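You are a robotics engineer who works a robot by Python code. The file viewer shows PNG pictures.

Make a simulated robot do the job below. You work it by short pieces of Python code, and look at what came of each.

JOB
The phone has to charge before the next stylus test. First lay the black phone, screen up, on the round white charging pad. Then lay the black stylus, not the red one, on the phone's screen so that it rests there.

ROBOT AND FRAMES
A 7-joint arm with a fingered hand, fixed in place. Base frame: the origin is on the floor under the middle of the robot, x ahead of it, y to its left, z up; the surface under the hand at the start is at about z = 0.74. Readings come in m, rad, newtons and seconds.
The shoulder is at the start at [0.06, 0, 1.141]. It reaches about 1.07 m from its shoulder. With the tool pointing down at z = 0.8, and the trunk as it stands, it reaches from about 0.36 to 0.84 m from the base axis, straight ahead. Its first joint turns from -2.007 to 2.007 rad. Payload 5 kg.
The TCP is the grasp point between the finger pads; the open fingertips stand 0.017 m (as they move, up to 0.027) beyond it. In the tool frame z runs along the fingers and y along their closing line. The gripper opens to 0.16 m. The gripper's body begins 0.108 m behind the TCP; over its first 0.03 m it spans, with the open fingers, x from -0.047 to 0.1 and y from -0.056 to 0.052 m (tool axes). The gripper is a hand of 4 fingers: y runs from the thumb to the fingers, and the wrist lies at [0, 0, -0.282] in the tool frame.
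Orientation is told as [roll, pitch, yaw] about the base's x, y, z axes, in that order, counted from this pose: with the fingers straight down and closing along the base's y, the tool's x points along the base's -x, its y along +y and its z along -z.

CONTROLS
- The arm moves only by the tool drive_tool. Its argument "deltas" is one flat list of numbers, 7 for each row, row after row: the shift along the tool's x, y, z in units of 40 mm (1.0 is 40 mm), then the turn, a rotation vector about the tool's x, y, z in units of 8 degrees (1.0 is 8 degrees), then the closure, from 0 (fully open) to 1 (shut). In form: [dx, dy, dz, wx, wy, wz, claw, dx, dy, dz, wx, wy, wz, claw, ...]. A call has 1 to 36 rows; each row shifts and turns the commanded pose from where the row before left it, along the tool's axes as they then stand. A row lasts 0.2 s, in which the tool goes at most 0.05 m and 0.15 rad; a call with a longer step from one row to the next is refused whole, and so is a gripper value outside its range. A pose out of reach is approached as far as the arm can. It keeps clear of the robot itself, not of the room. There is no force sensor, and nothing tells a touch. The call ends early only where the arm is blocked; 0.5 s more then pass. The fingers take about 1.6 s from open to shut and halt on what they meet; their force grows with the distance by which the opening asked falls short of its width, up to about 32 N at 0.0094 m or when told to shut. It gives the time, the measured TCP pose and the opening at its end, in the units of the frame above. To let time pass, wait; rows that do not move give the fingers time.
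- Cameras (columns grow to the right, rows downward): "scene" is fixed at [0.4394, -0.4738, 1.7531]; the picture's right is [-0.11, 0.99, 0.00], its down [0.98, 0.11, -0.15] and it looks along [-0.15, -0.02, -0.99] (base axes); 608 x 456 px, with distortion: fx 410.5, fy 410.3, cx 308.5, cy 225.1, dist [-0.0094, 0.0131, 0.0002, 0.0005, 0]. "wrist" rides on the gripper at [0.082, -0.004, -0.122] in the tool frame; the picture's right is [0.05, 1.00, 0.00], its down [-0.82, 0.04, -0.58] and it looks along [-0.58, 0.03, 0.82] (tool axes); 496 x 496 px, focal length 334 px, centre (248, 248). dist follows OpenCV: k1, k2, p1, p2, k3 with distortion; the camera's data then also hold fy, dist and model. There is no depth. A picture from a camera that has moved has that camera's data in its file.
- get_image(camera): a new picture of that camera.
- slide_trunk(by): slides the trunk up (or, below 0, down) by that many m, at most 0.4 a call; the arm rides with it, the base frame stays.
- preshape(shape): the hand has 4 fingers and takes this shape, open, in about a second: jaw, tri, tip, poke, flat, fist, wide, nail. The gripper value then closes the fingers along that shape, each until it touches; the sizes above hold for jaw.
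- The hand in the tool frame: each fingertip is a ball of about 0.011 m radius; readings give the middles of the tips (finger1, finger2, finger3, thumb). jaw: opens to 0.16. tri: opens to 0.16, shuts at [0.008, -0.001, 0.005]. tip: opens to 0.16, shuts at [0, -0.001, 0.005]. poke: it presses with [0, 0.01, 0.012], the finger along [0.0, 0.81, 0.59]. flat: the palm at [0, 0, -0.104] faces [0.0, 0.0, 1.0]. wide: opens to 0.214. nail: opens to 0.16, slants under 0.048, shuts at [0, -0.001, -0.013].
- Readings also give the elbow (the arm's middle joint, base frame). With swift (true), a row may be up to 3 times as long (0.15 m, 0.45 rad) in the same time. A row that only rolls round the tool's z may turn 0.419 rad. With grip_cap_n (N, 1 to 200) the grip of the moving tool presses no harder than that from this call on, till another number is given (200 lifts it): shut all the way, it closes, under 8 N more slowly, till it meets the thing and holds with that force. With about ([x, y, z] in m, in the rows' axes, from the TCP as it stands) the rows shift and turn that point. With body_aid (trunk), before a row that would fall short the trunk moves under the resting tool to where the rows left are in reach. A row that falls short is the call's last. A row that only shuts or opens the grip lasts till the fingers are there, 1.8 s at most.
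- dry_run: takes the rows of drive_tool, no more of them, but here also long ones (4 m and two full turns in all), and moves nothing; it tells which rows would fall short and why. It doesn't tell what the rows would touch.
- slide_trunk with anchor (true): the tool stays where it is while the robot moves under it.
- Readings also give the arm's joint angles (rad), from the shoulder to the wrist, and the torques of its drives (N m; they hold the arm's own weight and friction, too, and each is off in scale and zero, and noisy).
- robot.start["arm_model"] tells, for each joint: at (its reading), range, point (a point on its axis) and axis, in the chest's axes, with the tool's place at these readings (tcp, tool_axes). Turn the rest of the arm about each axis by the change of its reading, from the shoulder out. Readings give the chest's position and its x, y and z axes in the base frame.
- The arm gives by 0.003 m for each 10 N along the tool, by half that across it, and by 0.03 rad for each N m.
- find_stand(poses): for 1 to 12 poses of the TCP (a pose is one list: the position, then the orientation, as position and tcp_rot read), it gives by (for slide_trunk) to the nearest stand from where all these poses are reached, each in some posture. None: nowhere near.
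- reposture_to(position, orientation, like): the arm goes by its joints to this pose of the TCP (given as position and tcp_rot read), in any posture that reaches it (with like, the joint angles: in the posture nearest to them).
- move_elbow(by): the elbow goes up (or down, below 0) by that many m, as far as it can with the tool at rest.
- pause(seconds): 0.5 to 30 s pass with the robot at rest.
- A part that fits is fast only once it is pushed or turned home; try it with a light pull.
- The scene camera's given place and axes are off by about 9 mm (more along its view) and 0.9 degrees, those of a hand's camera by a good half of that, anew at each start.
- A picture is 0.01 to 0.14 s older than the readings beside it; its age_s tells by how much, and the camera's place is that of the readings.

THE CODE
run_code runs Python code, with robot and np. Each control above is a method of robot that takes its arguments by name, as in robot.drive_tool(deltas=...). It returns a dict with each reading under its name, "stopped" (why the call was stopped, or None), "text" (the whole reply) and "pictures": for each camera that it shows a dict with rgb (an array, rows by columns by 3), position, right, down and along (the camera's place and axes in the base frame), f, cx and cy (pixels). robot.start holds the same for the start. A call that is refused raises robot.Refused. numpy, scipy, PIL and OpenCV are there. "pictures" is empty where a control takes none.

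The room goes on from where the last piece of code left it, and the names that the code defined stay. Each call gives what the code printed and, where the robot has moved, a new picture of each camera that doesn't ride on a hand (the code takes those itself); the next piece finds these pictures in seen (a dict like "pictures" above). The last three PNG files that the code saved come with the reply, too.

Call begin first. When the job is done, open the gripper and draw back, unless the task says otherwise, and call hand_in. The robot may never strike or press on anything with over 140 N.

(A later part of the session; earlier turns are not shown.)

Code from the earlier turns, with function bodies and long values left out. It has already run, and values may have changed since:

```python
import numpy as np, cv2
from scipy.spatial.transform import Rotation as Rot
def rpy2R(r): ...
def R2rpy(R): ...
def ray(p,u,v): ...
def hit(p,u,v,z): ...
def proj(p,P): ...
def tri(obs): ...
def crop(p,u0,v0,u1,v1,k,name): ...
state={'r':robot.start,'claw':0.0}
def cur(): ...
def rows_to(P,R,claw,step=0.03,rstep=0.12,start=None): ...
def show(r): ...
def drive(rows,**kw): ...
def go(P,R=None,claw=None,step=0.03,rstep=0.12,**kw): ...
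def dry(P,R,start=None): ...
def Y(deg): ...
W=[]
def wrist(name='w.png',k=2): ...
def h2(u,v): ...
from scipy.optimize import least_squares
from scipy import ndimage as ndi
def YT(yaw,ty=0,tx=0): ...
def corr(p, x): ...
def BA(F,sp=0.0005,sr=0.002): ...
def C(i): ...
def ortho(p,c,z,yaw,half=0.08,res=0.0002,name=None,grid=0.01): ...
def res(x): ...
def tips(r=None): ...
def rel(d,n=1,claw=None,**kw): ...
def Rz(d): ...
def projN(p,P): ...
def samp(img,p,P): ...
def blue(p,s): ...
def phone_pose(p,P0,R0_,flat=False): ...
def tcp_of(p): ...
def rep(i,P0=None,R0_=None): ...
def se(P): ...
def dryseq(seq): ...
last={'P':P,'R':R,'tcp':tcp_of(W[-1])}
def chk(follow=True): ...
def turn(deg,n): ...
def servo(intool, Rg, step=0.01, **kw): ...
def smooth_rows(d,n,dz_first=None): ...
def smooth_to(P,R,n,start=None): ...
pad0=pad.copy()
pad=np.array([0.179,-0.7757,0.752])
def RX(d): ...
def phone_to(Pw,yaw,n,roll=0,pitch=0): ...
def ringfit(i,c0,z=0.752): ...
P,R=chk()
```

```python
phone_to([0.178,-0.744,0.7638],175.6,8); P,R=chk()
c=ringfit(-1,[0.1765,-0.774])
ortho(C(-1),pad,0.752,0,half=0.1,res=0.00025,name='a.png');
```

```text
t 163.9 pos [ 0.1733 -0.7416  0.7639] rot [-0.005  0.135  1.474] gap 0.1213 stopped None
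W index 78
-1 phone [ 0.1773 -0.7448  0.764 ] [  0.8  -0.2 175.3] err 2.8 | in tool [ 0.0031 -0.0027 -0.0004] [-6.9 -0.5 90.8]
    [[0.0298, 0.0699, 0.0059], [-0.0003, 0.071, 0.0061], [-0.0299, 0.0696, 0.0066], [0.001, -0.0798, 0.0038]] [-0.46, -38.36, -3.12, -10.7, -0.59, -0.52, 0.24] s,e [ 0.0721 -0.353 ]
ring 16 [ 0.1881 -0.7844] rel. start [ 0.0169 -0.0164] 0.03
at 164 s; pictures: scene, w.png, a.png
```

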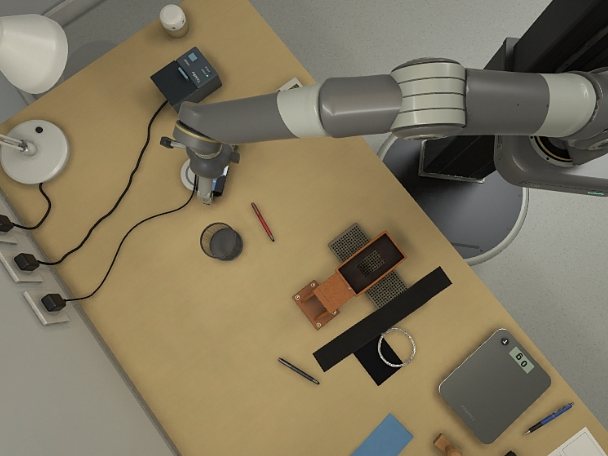

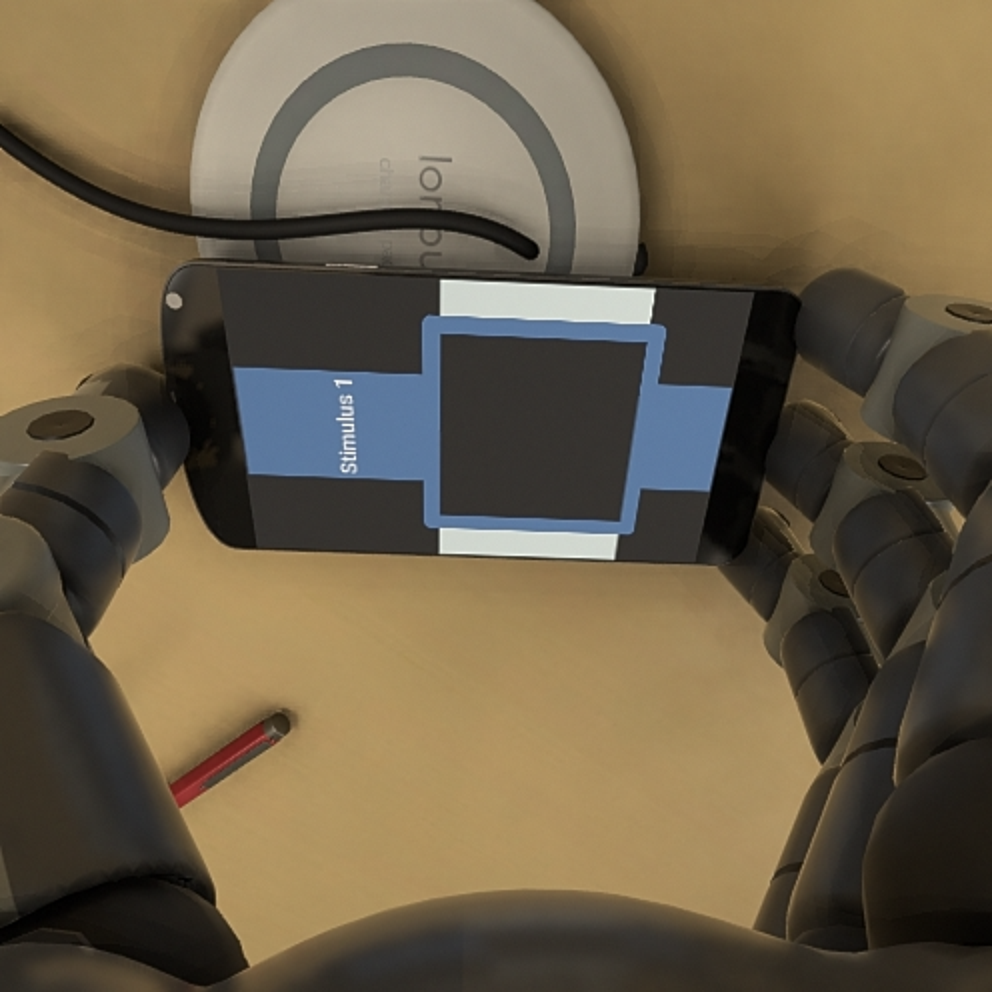

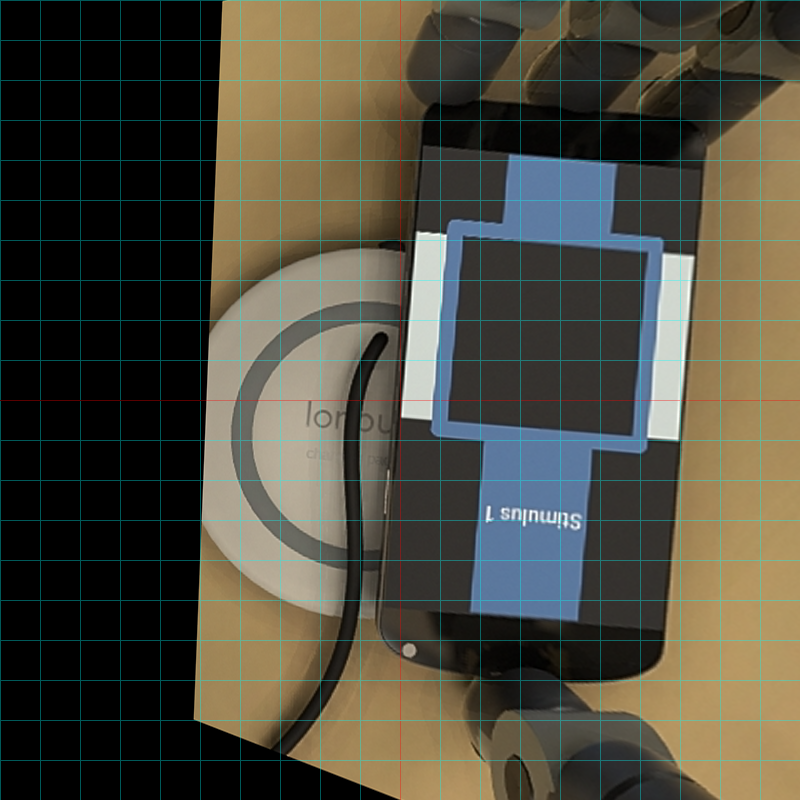

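```python
r=drive([[0]*6+[1.0]]*2,grip_cap_n=26)
r=drive(smooth_rows(np.array([0.003,0.004,0]),3)+[[0]*6+[1.0]]); P,R=chk(); c=ringfit(-1,[0.188,-0.784])
for k in range(3):
    r=rel([0,0,-0.0014],n=1); r=drive([[0]*6+[1.0]]*2); P,R=chk()
c=ringfit(-1,[0.188,-0.784])
```

```text
t 164.5 pos [ 0.1732 -0.7416  0.7637] rot [-0.005  0.135  1.474] gap 0.1203 stopped None
t 165.5 pos [ 0.1771 -0.7382  0.7633] rot [-0.005  0.135  1.474] gap 0.12 stopped None
W index 79
-1 phone [ 0.1794 -0.7412  0.7626] [  0.6  -0.1 175.3] err 2.8 | in tool [ 0.0031 -0.0022 -0.0004] [-7.1 -0.5 90.8]
    [[0.0298, 0.0706, 0.0066], [-0.0003, 0.071, 0.0061], [-0.0299, 0.0696, 0.0066], [0.0005, -0.0791, 0.0049]] [-1.82, -38.15, -2.97, -10.67, -0.57, -0.54, 0.23] s,e [ 0.0762 -0.3518]
ring 27 [ 0.1897 -0.7853] rel. start [ 0.0185 -0.0173] 0.05
t 165.9 pos [ 0.1765 -0.737   0.7631] rot [-0.005  0.135  1.474] gap 0.12 stopped None
t 166.4 pos [ 0.1761 -0.7371  0.7629] rot [-0.005  0.131  1.476] gap 0.12 stopped None
W index 80
-1 phone [ 0.1804 -0.7394  0.7636] [  0.5  -0.4 175.3] err 2.8 | in tool [ 0.0031 -0.0022 -0.0005] [-7.1 -0.5 90.8]
    [[0.0298, 0.0706, 0.0066], [-0.0003, 0.071, 0.0061], [-0.0299, 0.0696, 0.0066], [0.0005, -0.0791, 0.0049]] [-1.12, -37.74, -2.57, -10.65, -0.48, -0.71, 0.27] s,e [ 0.0781 -0.3513]
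t 166.9 pos [ 0.1761 -0.7372  0.7626] rot [0.001 0.131 1.476] gap 0.1199 stopped None
t 167.4 pos [ 0.1764 -0.7371  0.7628] rot [0.003 0.129 1.476] gap 0.1199 stopped None
W index 81
-1 phone [ 0.1798 -0.7408  0.7624] [  0.4  -0.7 175.2] err 2.8 | in tool [ 0.0031 -0.0022 -0.0005] [-7.1 -0.5 90.8]
    [[0.0298, 0.0706, 0.0066], [-0.0003, 0.071, 0.0061], [-0.0299, 0.0696, 0.0066], [0.0005, -0.0791, 0.0049]] [-1.04, -37.65, -2.87, -10.01, -0.47, -0.83, 0.22] s,e [ 0.0767 -0.3518]
t 167.7 pos [ 0.1764 -0.7372  0.7628] rot [0.003 0.131 1.476] gap 0.1199 stopped None
t 168.2 pos [ 0.1764 -0.7372  0.7627] rot [0.004 0.132 1.475] gap 0.1199 stopped None
W index 82
-1 phone [ 0.1797 -0.7409  0.7623] [  0.4  -0.7 175.2] err 2.8 | in tool [ 0.0031 -0.0022 -0.0005] [-7.1 -0.5 90.8]
    [[0.0298, 0.0706, 0.0066], [-0.0003, 0.071, 0.0061], [-0.0299, 0.0696, 0.0066], [0.0005, -0.0791, 0.0049]] [-1.2, -35.99, -2.82, -9.58, -0.49, -0.82, 0.29] s,e [ 0.0766 -0.3519]
ring 27 [ 0.191  -0.7856] rel. start [ 0.0198 -0.0176] 0.18
at 168 s; pictures: scene, w.png
```

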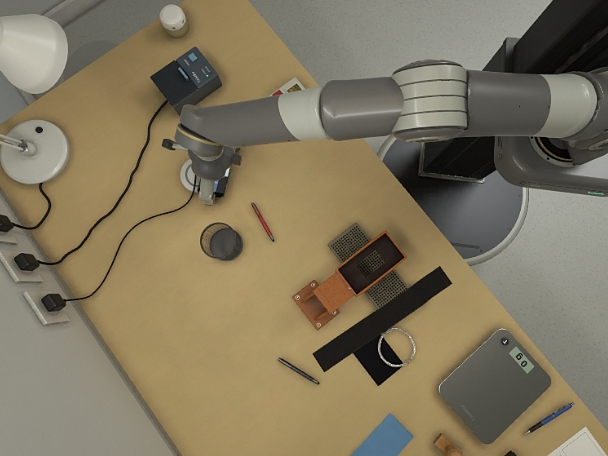

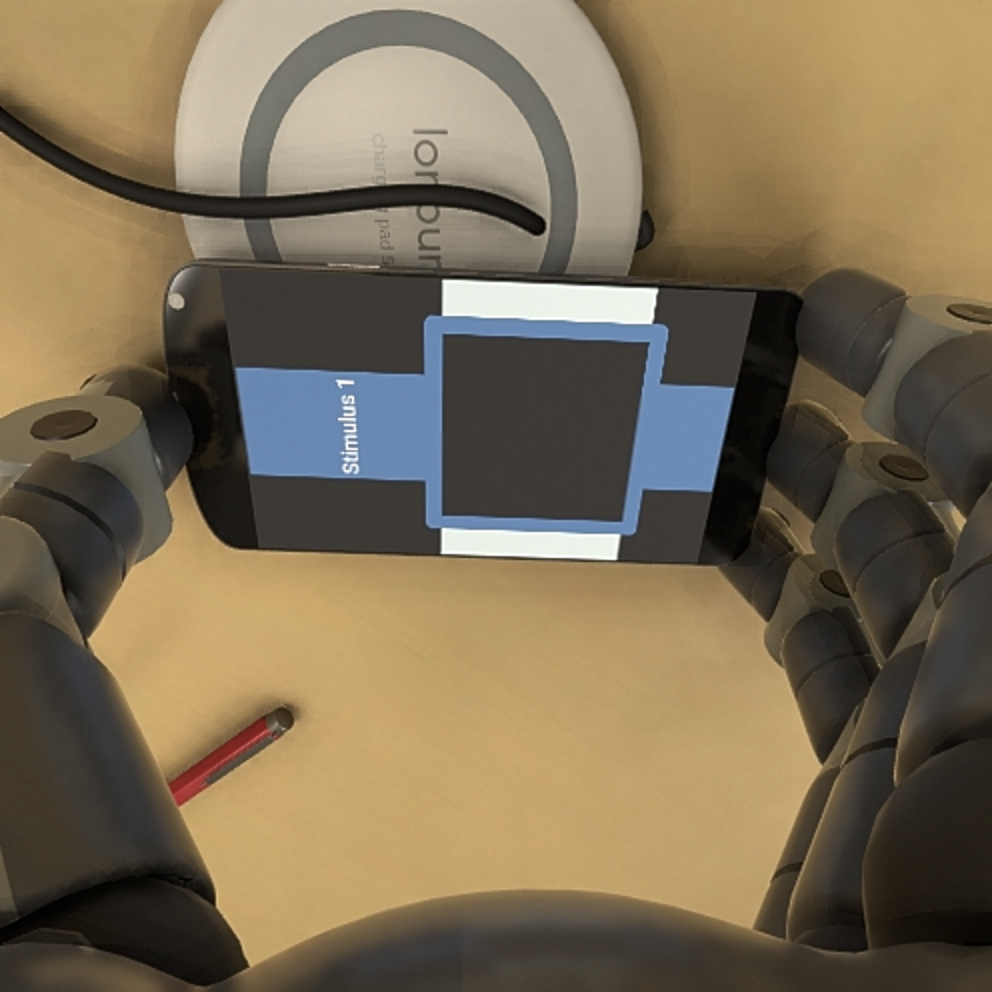

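```python
r=drive(smooth_rows(np.array([-0.010,0.005,0]),6)+[[0]*6+[1.0]]); P,R=chk(); c=ringfit(-1,[0.186,-0.782])
ortho(C(-1),pad,0.752,0,half=0.1,res=0.00025,name='a.png');
```

```text
t 169.7 pos [ 0.1683 -0.7329  0.7613] rot [0.004 0.13  1.477] gap 0.1198 stopped None
W index 83
-1 phone [ 0.1708 -0.735   0.7613] [  0.1  -0.5 175.3] err 2.9 | in tool [ 0.0031 -0.0024 -0.0005] [-7.2 -0.3 90.7]
    [[0.0306, 0.07, 0.0052], [-0.0003, 0.071, 0.0061], [-0.031, 0.0681, 0.006], [0.0005, -0.0791, 0.0049]] [-0.45, -34.78, -2.69, -8.7, -0.67, -0.52, 0.27] s,e [ 0.0745 -0.3414]
ring 16 [ 0.1907 -0.784 ] rel. start [ 0.0195 -0.016 ] 0.05
at 170 s; pictures: scene, w.png, a.png
```

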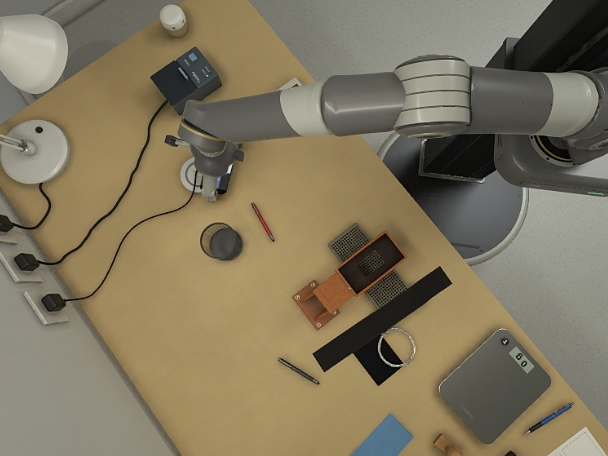

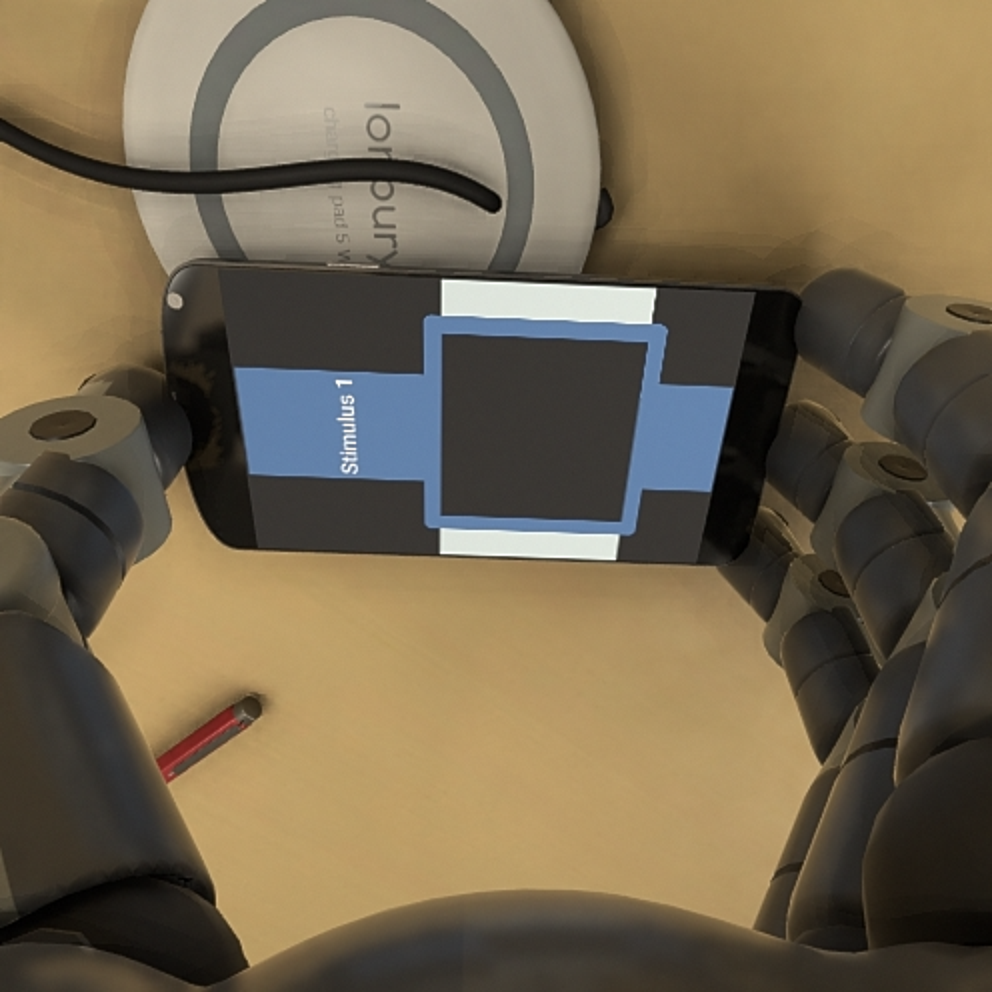

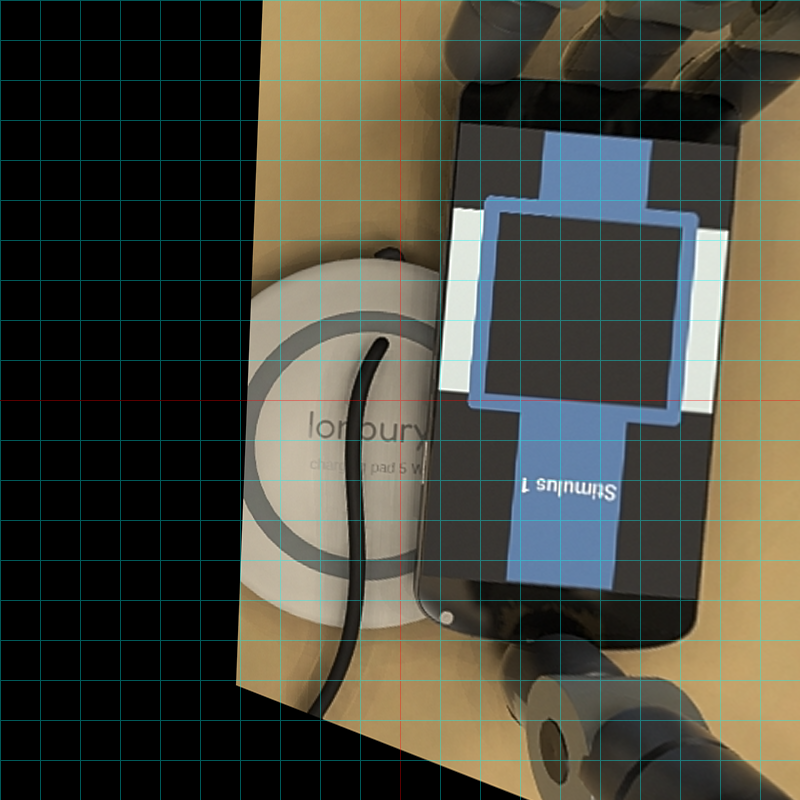

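```python
r=drive(smooth_rows(np.array([0.012,-0.012,0]),7)+[[0]*6+[1.0]]); P,R=chk(); c=ringfit(-1,[0.191,-0.785])
r=drive(smooth_rows(np.array([0.002,-0.012,0]),8)+[[0]*6+[1.0]]); P,R=chk(); c=ringfit(-1,[0.191,-0.785])
ortho(C(-1),pad,0.752,0,half=0.1,res=0.00025,name='a.png');
```

```text
t 171.5 pos [ 0.1785 -0.7447  0.7623] rot [0.006 0.134 1.477] gap 0.1198 stopped None
W index 84
-1 phone [ 0.1815 -0.7471  0.7629] [  1.   -0.9 175.4] err 2.9 | in tool [ 0.0031 -0.0021 -0.0007] [-6.6 -0.5 90.8]
    [[0.0291, 0.0707, 0.006], [-0.0003, 0.071, 0.0061], [-0.0293, 0.0687, 0.0062], [0.0005, -0.0791, 0.0049]] [-2.45, -35.62, -1.6, -9.6, -0.08, -0.52, 0.22] s,e [ 0.0735 -0.3575]
ring 39 [ 0.1932 -0.7843] rel. start [ 0.022  -0.0163] 0.17
t 173.7 pos [ 0.18   -0.7565  0.7622] rot [0.002 0.134 1.475] gap 0.1202 stopped None
W index 85
-1 phone [ 0.1835 -0.7604  0.7624] [  0.7  -0.6 175.3] err 2.9 | in tool [ 0.0031 -0.0021 -0.0007] [-6.8 -0.5 90.8]
    [[0.0291, 0.0707, 0.006], [-0.0003, 0.071, 0.0061], [-0.0293, 0.0687, 0.0062], [0.0005, -0.0791, 0.0049]] [-1.5, -37.07, -2.75, -9.3, -0.4, -0.9, 0.21] s,e [ 0.0654 -0.3683]
at 174 s; pictures: scene, w.png, a.png
```

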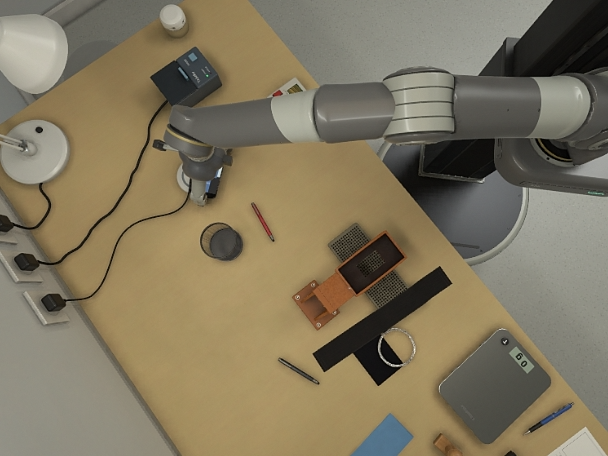

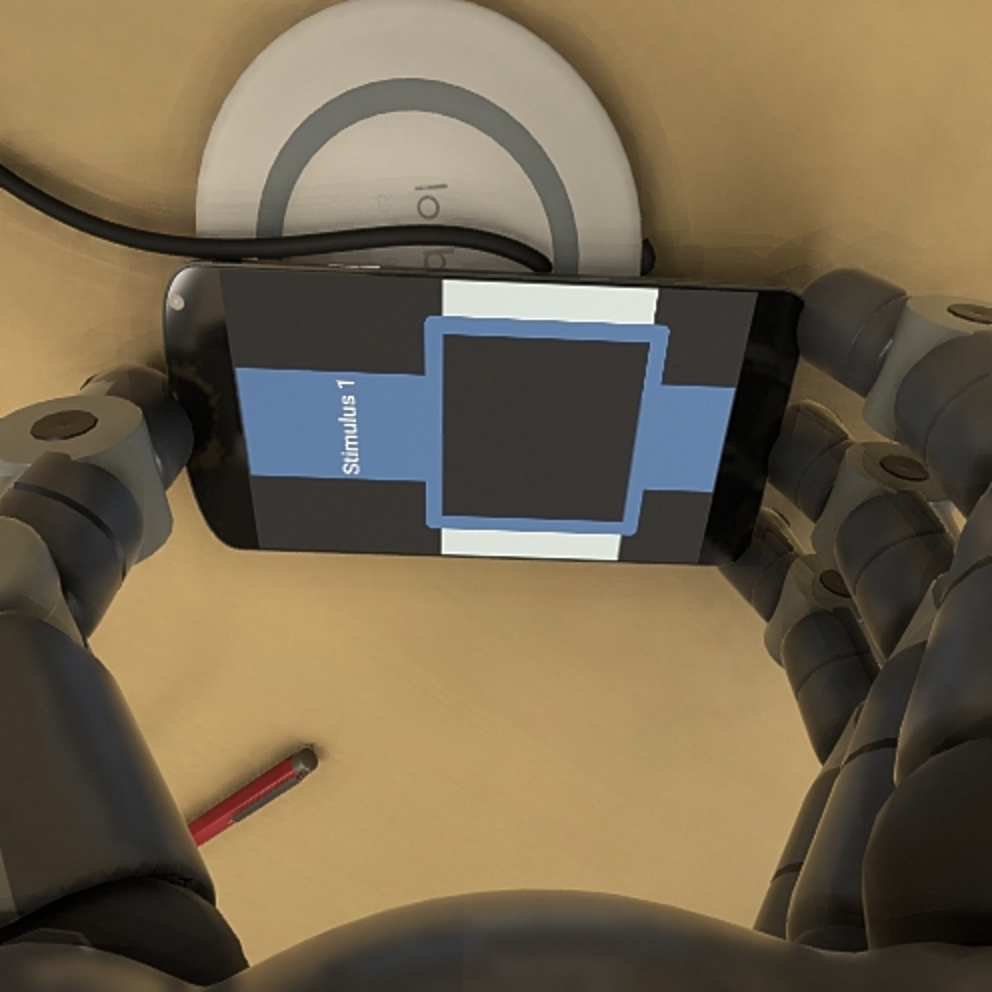

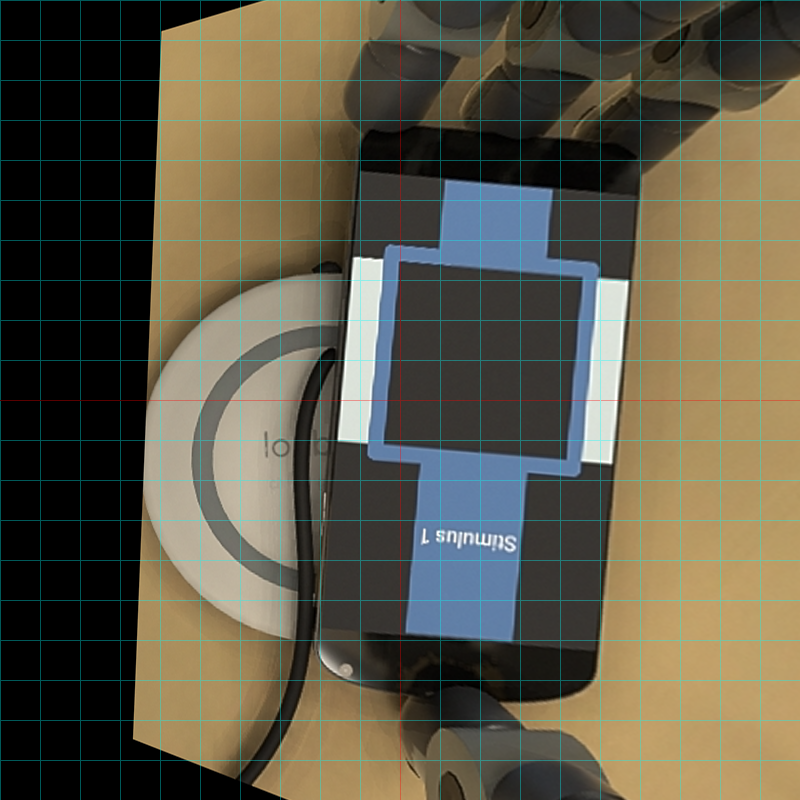

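```python
r=drive(smooth_rows(np.array([0,0.006,0.002]),3)+smooth_rows(np.array([0,0.002,0.024]),5)); P,R=chk()
phone_to([0.188,-0.745,0.785],175.6,5); P,R=chk(); c=ringfit(-1,[0.1935,-0.794])
ortho(C(-1),[0.1935,-0.794],0.7525,0,half=0.1,res=0.00025,name='a.png');
tp,tR=tcp_of(W[-1]); it=tR.T@(last['P']-tp); iR=tR.T@last['R']
def handpose(Pw,yaw,roll=0,pitch=0):
    Rn=Rot.from_euler('xyz',[roll,pitch,yaw],degrees=True).as_matrix()@iR.T
    return np.array(Pw)-Rn@it,Rn
dryseq([handpose([0.188,-0.80,0.79],178,7.6),handpose([0.188,-0.842,0.79],178,7.6),handpose([0.188,-0.842,0.767],178,7.6)])
```

```text
t 175.6 pos [ 0.1805 -0.748   0.7859] rot [-0.004  0.128  1.474] gap 0.1201 stopped None
W index 86
-1 phone [ 0.1842 -0.7512  0.7859] [ -0.3  -0.1 175.4] err 2.9 | in tool [ 0.0032 -0.0021 -0.0004] [-7.7 -0.4 90.8]
    [[0.0291, 0.0707, 0.006], [-0.0003, 0.071, 0.0061], [-0.0293, 0.0687, 0.0062], [0.0005, -0.0791, 0.0049]] [-1.54, -39.99, -2.43, -11.34, -0.6, -0.62, 0.17] s,e [ 0.0725 -0.3623]
t 176.9 pos [ 0.1839 -0.7428  0.7844] rot [-0.004  0.13   1.476] gap 0.1201 stopped None
W index 87
-1 phone [ 0.1874 -0.7464  0.7848] [ -0.2  -0.  175.5] err 2.9 | in tool [ 0.0032 -0.0021 -0.0004] [-7.7 -0.4 90.8]
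    [[0.0291, 0.0707, 0.006], [-0.0003, 0.071, 0.0061], [-0.0293, 0.0687, 0.0062], [0.0005, -0.0791, 0.0049]] [-1.38, -39.03, -2.7, -11.61, -0.57, -0.65, 0.17] s,e [ 0.0781 -0.3612]
ring 35 [ 0.1951 -0.794 ] rel. start [ 0.0239 -0.026 ] 0.18
3 every row is in reach
fingertips at the last pose, as now bent (base frame): [[0.115, -0.866, 0.768], [0.116, -0.837, 0.76], [0.12, -0.808, 0.752], [0.266, -0.843, 0.764]]
at 177 s; pictures: scene, w.png, a.png
```

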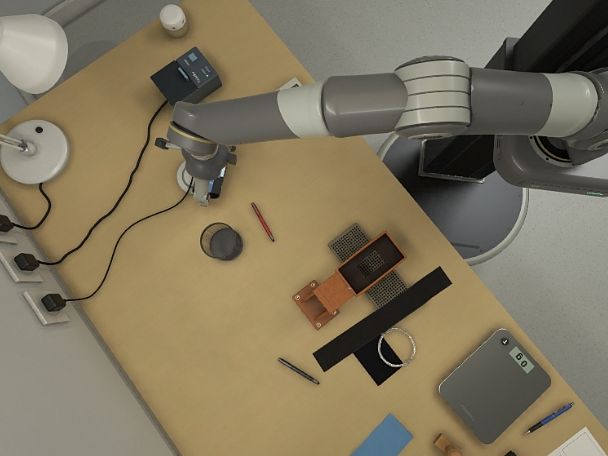

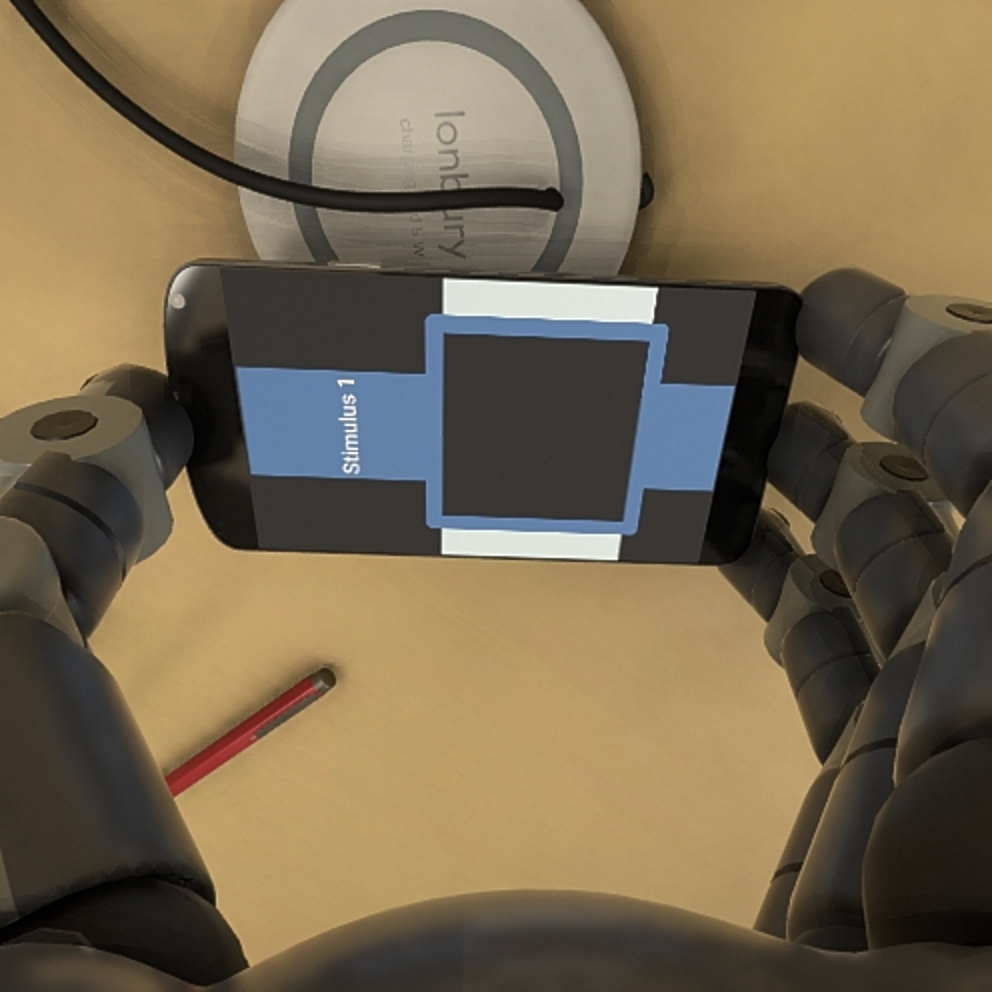

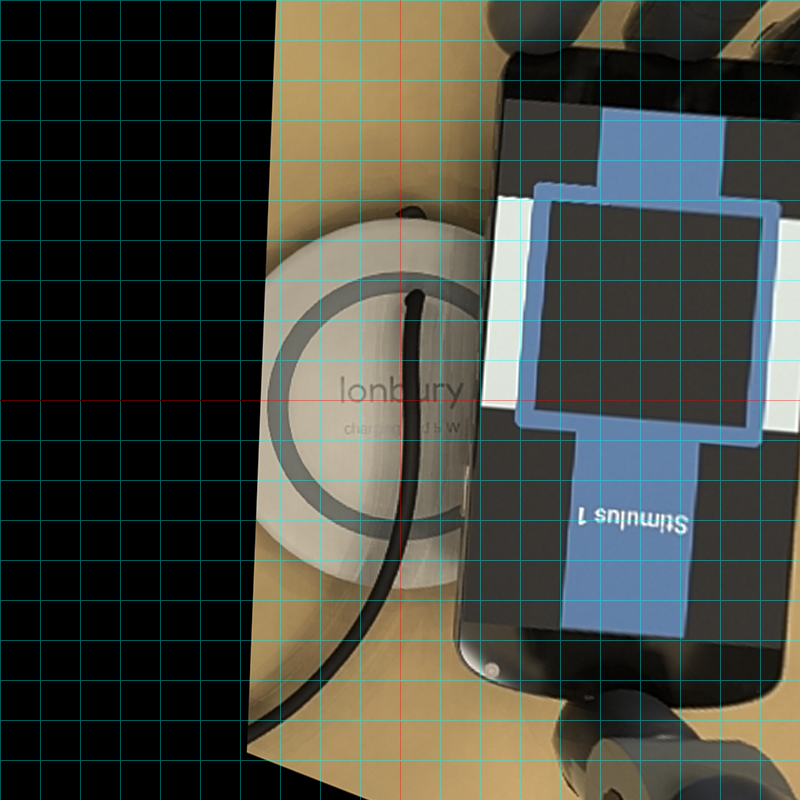

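```python
padc=np.array([0.1951,-0.794])
phone_to([0.180,-0.765,0.800],178,7,roll=5,pitch=-1); P,R=chk()
phone_to([padc[0]-0.038,padc[1]-0.046,0.800],178,9,roll=7.6,pitch=-2); P,R=chk()
phone_to([padc[0]-0.038,padc[1]-0.046,0.775],178,6,roll=7.6,pitch=-2); P,R=chk(); print(tips()); c=ringfit(-1,padc)
ortho(C(-1),padc,0.7525,0,half=0.1,res=0.00025,name='a.png');
```

```text
t 178.6 pos [ 0.1774 -0.7598  0.7992] rot [0.004 0.223 1.525] gap 0.1201 stopped None
W index 88
-1 phone [ 0.1808 -0.7631  0.7987] [  5.   -0.8 178.2] err 2.9 | in tool [ 0.0032 -0.0021 -0.0004] [-7.8 -0.4 90.8]
    [[0.0291, 0.0707, 0.006], [-0.0003, 0.071, 0.0061], [-0.0293, 0.0687, 0.0062], [0.0005, -0.0791, 0.0049]] [-1.87, -39.9, -2.64, -11.32, -0.47, -1.03, 0.24] s,e [ 0.0617 -0.3683]
t 180.7 pos [ 0.1532 -0.8395  0.8001] rot [0.029 0.273 1.53 ] gap 0.1201 stopped None
W index 89
-1 phone [ 0.1567 -0.8416  0.8002] [  7.6  -2.1 177.9] err 3.0 | in tool [ 0.0033 -0.0021 -0.0004] [-7.9 -0.4 90.8]
    [[0.0291, 0.0707, 0.006], [-0.0003, 0.071, 0.0061], [-0.0293, 0.0687, 0.0062], [0.0005, -0.0791, 0.0049]] [-1.56, -43.37, -2.3, -11.89, -0.6, -1.06, 0.27] s,e [-0.011  -0.4066]
t 182.5 pos [ 0.1548 -0.8357  0.7753] rot [0.029 0.273 1.53 ] gap 0.1201 stopped None
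W index 90
-1 phone [ 0.1572 -0.8387  0.7747] [  7.8  -1.9 178. ] err 2.9 | in tool [ 0.0033 -0.0021 -0.0004] [-7.8 -0.4 90.8]
    [[0.0291, 0.0707, 0.006], [-0.0003, 0.071, 0.0061], [-0.0293, 0.0687, 0.0062], [0.0005, -0.0791, 0.0049]] [-1.74, -43.69, -2.35, -11.73, -0.63, -0.94, 0.2] s,e [-0.0085 -0.405 ]
[[ 0.0828 -0.8619  0.7793]
 [ 0.0837 -0.8336  0.7713]
 [ 0.0871 -0.8058  0.7634]
 [ 0.2336 -0.8413  0.7685]]
ring 25 [ 0.1947 -0.7919] rel. start [ 0.0235 -0.0239] 0.19
at 182 s; pictures: scene, w.png, a.png
```

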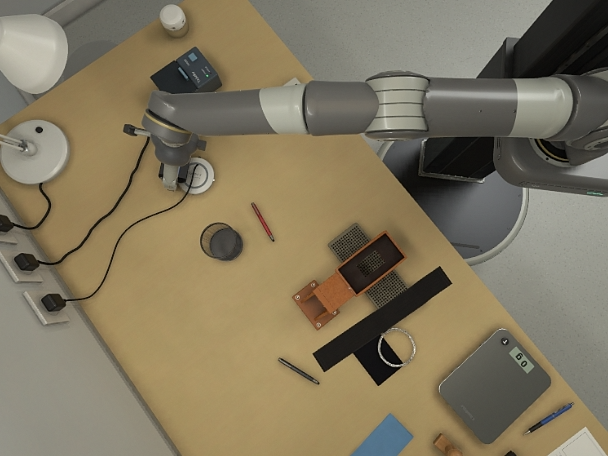

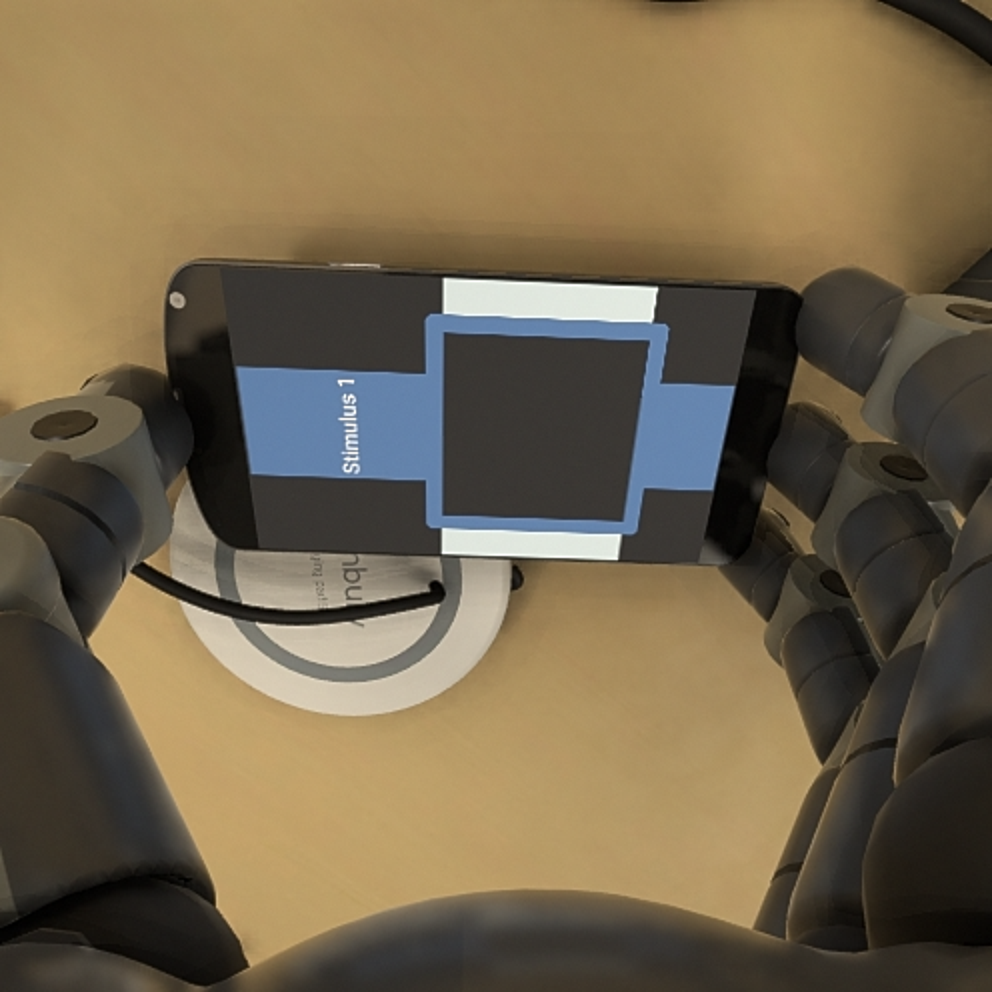

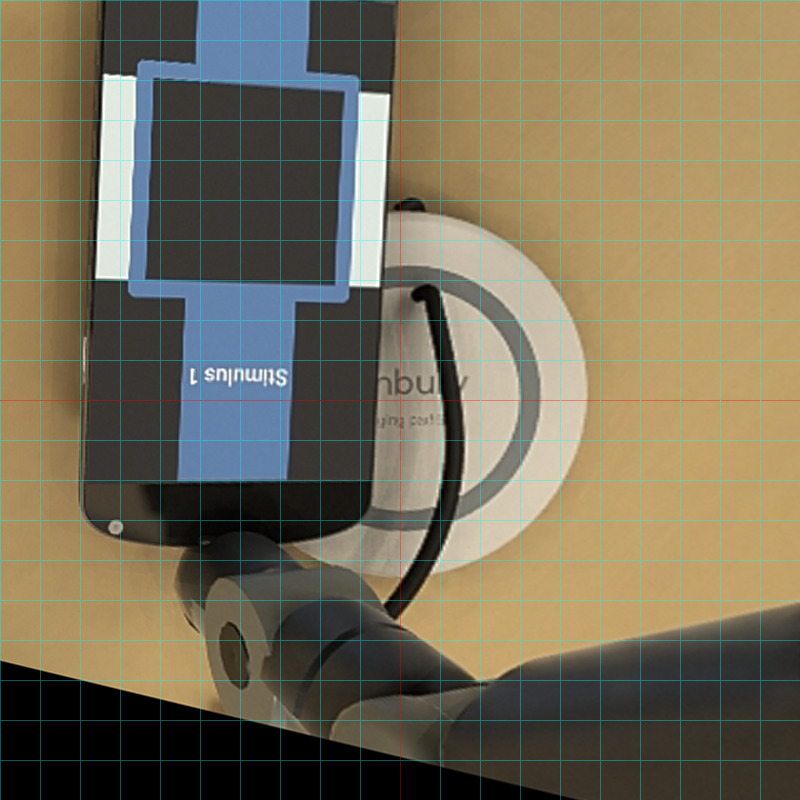

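```python
phone_to([padc[0]-0.038,padc[1]-0.045,0.7695],178,4,roll=7.6,pitch=-2); P,R=chk(); print(tips())
r=drive(smooth_rows(np.array([-0.004,0.020,0]),10)+[[0]*6+[1.0]]); P,R=chk(); c=ringfit(-1,padc+[-0.006,0.008])
ortho(C(-1),pad0,0.7525,0,half=0.1,res=0.00025,name='a.png');
```

```text
t 183.7 pos [ 0.1539 -0.8379  0.7703] rot [0.03  0.263 1.53 ] gap 0.1201 stopped None
W index 91
-1 phone [ 0.1573 -0.8392  0.7711] [  7.2  -2.2 178. ] err 2.9 | in tool [ 0.0033 -0.0021 -0.0004] [-7.8 -0.4 90.8]
    [[0.0291, 0.0707, 0.006], [-0.0003, 0.071, 0.0061], [-0.0293, 0.0687, 0.0062], [0.0005, -0.0791, 0.0049]] [-2.1, -43.33, -2.32, -11.95, -0.61, -1.11, 0.26] s,e [-0.0089 -0.4054]
[[ 0.0819 -0.8641  0.7741]
 [ 0.0828 -0.8357  0.7664]
 [ 0.0862 -0.8079  0.7587]
 [ 0.2327 -0.8435  0.7634]]
t 185.9 pos [ 0.1502 -0.8167  0.771 ] rot [0.03  0.263 1.53 ] gap 0.1201 stopped None
W index 92
-1 phone [ 0.1519 -0.8195  0.7697] [  7.2  -2.2 178. ] err 2.9 | in tool [ 0.0033 -0.0021 -0.0004] [-7.9 -0.4 90.8]
    [[0.0291, 0.0707, 0.006], [-0.0003, 0.071, 0.0061], [-0.0296, 0.068, 0.0054], [0.0005, -0.0791, 0.0049]] [-1.68, -42.57, -2.88, -12.42, -0.66, -0.91, 0.24] s,e [ 0.0013 -0.3876]
ring 29 [ 0.1827 -0.7844] rel. start [ 0.0115 -0.0164] 0.06
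at 186 s; pictures: scene, w.png, a.png
```

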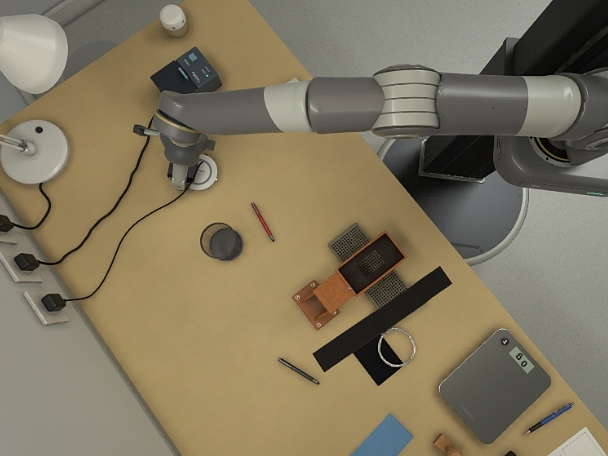

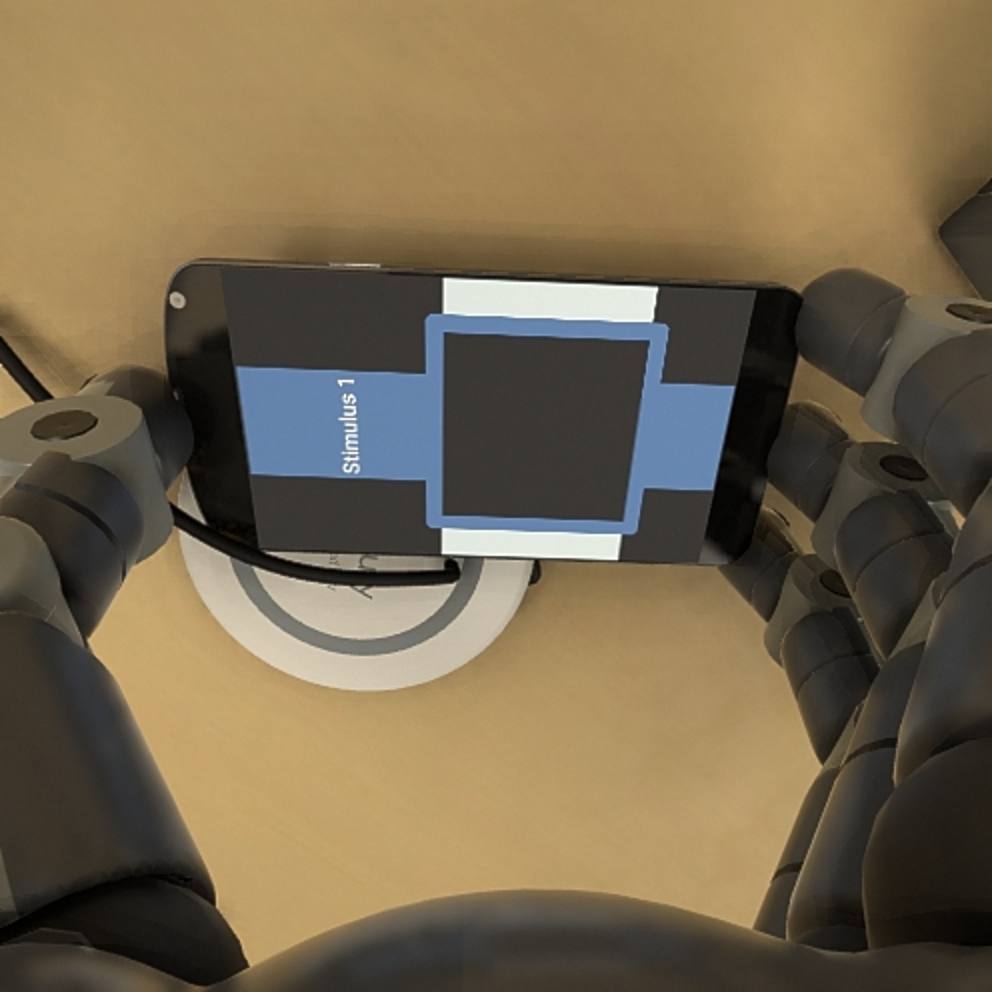

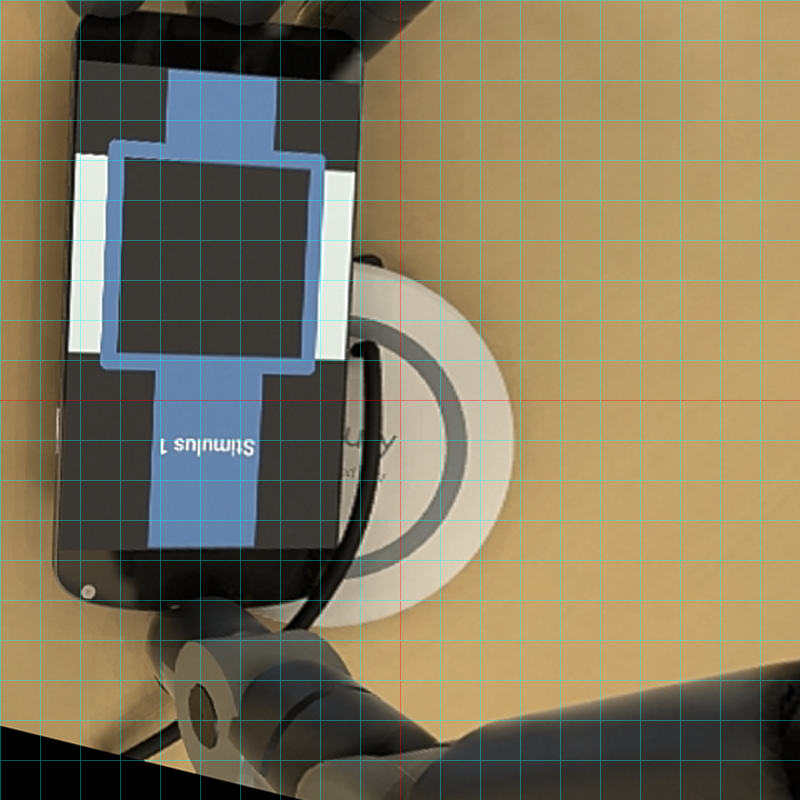

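```python
r=drive(smooth_rows(np.array([-0.002,0.016,0]),9)+[[0]*6+[1.0]]); P,R=chk(); c=ringfit(-1,pad0[:2]+[0.005,-0.004])
ortho(C(-1),pad0,0.7525,0,half=0.1,res=0.00025,name='a.png');
```

```text
t 188.2 pos [ 0.1481 -0.8005  0.7703] rot [0.03  0.263 1.53 ] gap 0.1201 stopped None
W index 93
-1 phone [ 0.1506 -0.8029  0.7706] [  7.1  -2.2 178. ] err 2.9 | in tool [ 0.0033 -0.002  -0.0004] [-8.  -0.3 90.8]
    [[0.0291, 0.0707, 0.006], [-0.0003, 0.071, 0.0061], [-0.0296, 0.068, 0.0054], [0.0005, -0.0791, 0.0049]] [-1.54, -41.41, -3.08, -10.87, -0.56, -1.0, 0.21] s,e [ 0.0121 -0.375 ]
ring 18 [ 0.1775 -0.777 ] rel. start [ 0.0063 -0.009 ] 0.53
at 188 s; pictures: scene, w.png, a.png
```

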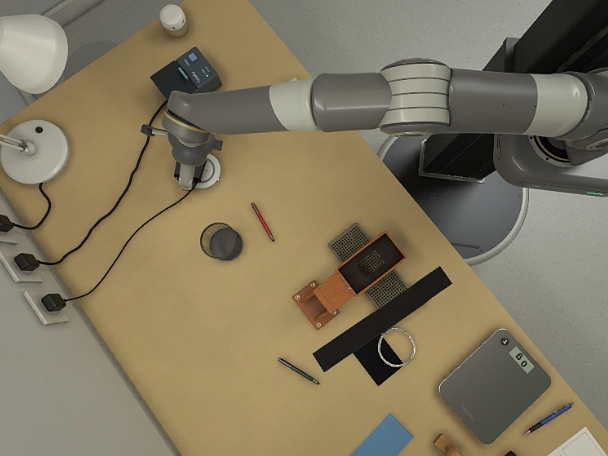

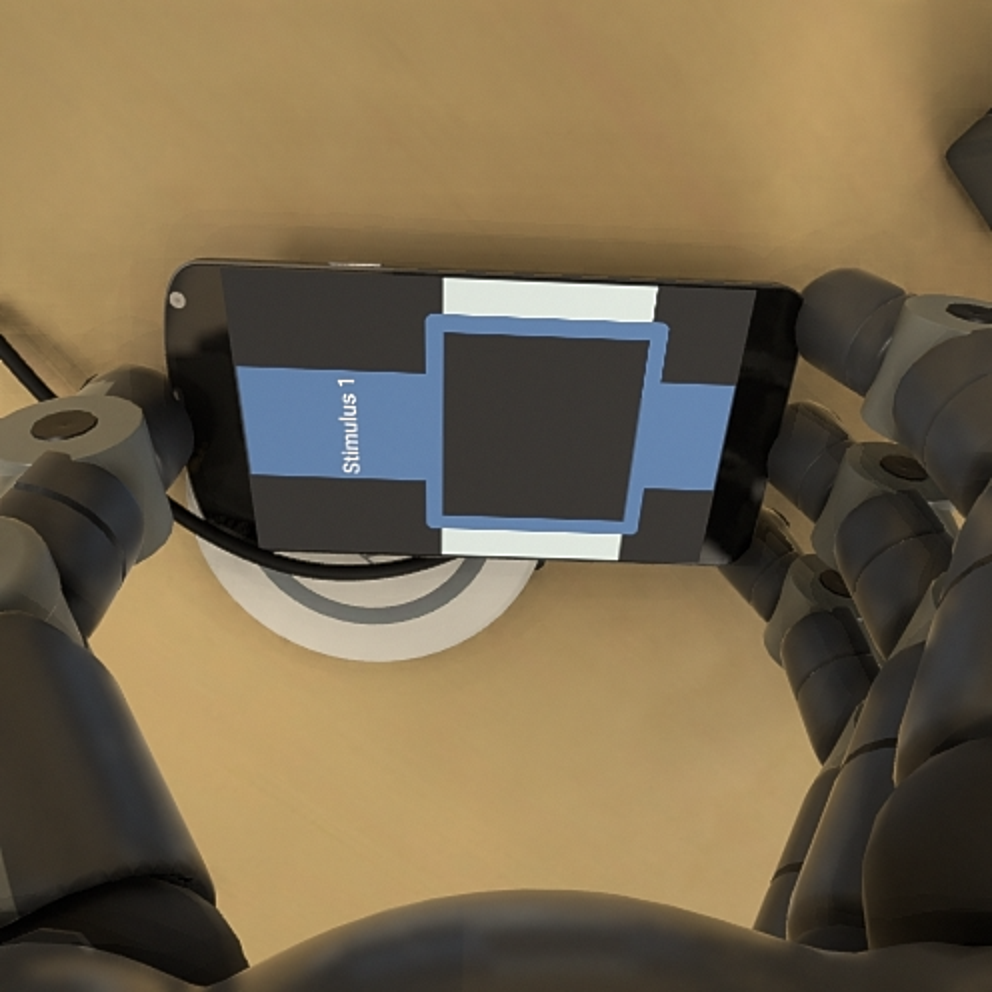

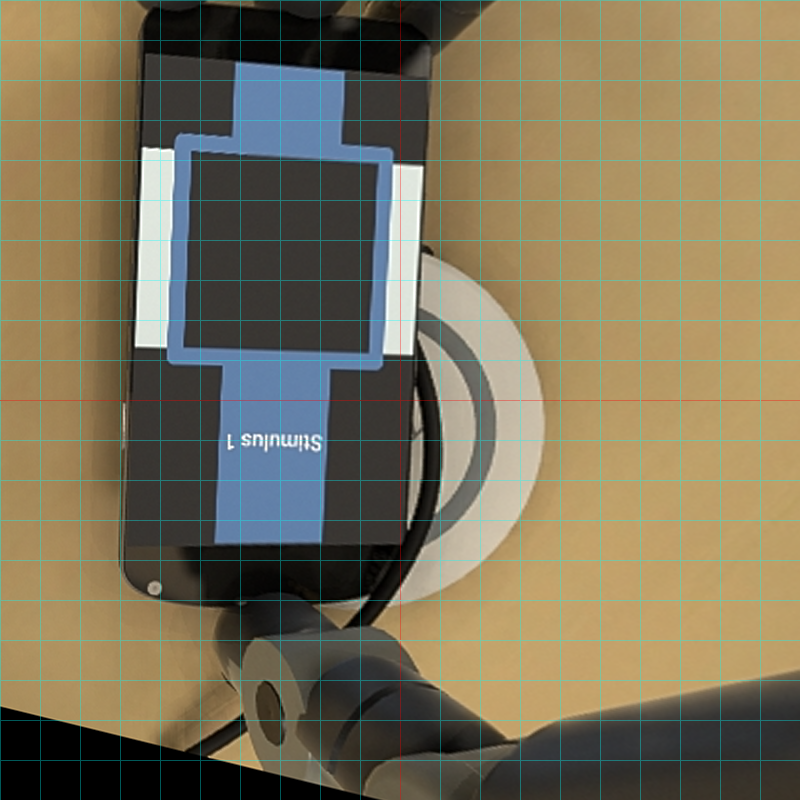

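```python
r=drive(smooth_rows(np.array([-0.006,-0.030,0.001]),9)+[[0]*6+[1.0]]); print('reach' in r['text']); P,R=chk(); c=ringfit(-1,pad0[:2]+[0.006,-0.009])
ortho(C(-1),pad0,0.7525,0,half=0.1,res=0.00025,name='a.png');
```

```text
t 190.5 pos [ 0.1424 -0.8295  0.7712] rot [0.03  0.263 1.53 ] gap 0.1201 stopped None
False
W index 94
-1 phone [ 0.1452 -0.8333  0.7722] [  7.   -2.1 178. ] err 2.9 | in tool [ 0.0033 -0.002  -0.0004] [-8.1 -0.4 90.9]
    [[0.0291, 0.0707, 0.006], [-0.0003, 0.071, 0.0061], [-0.0296, 0.068, 0.0054], [0.0005, -0.0791, 0.0049]] [-1.57, -43.54, -2.14, -12.25, -0.54, -1.09, 0.26] s,e [-0.0132 -0.3926]
ring 20 [ 0.1817 -0.7681] rel. start [ 0.0105 -0.0001] 0.23
at 191 s; pictures: scene, w.png, a.png
```

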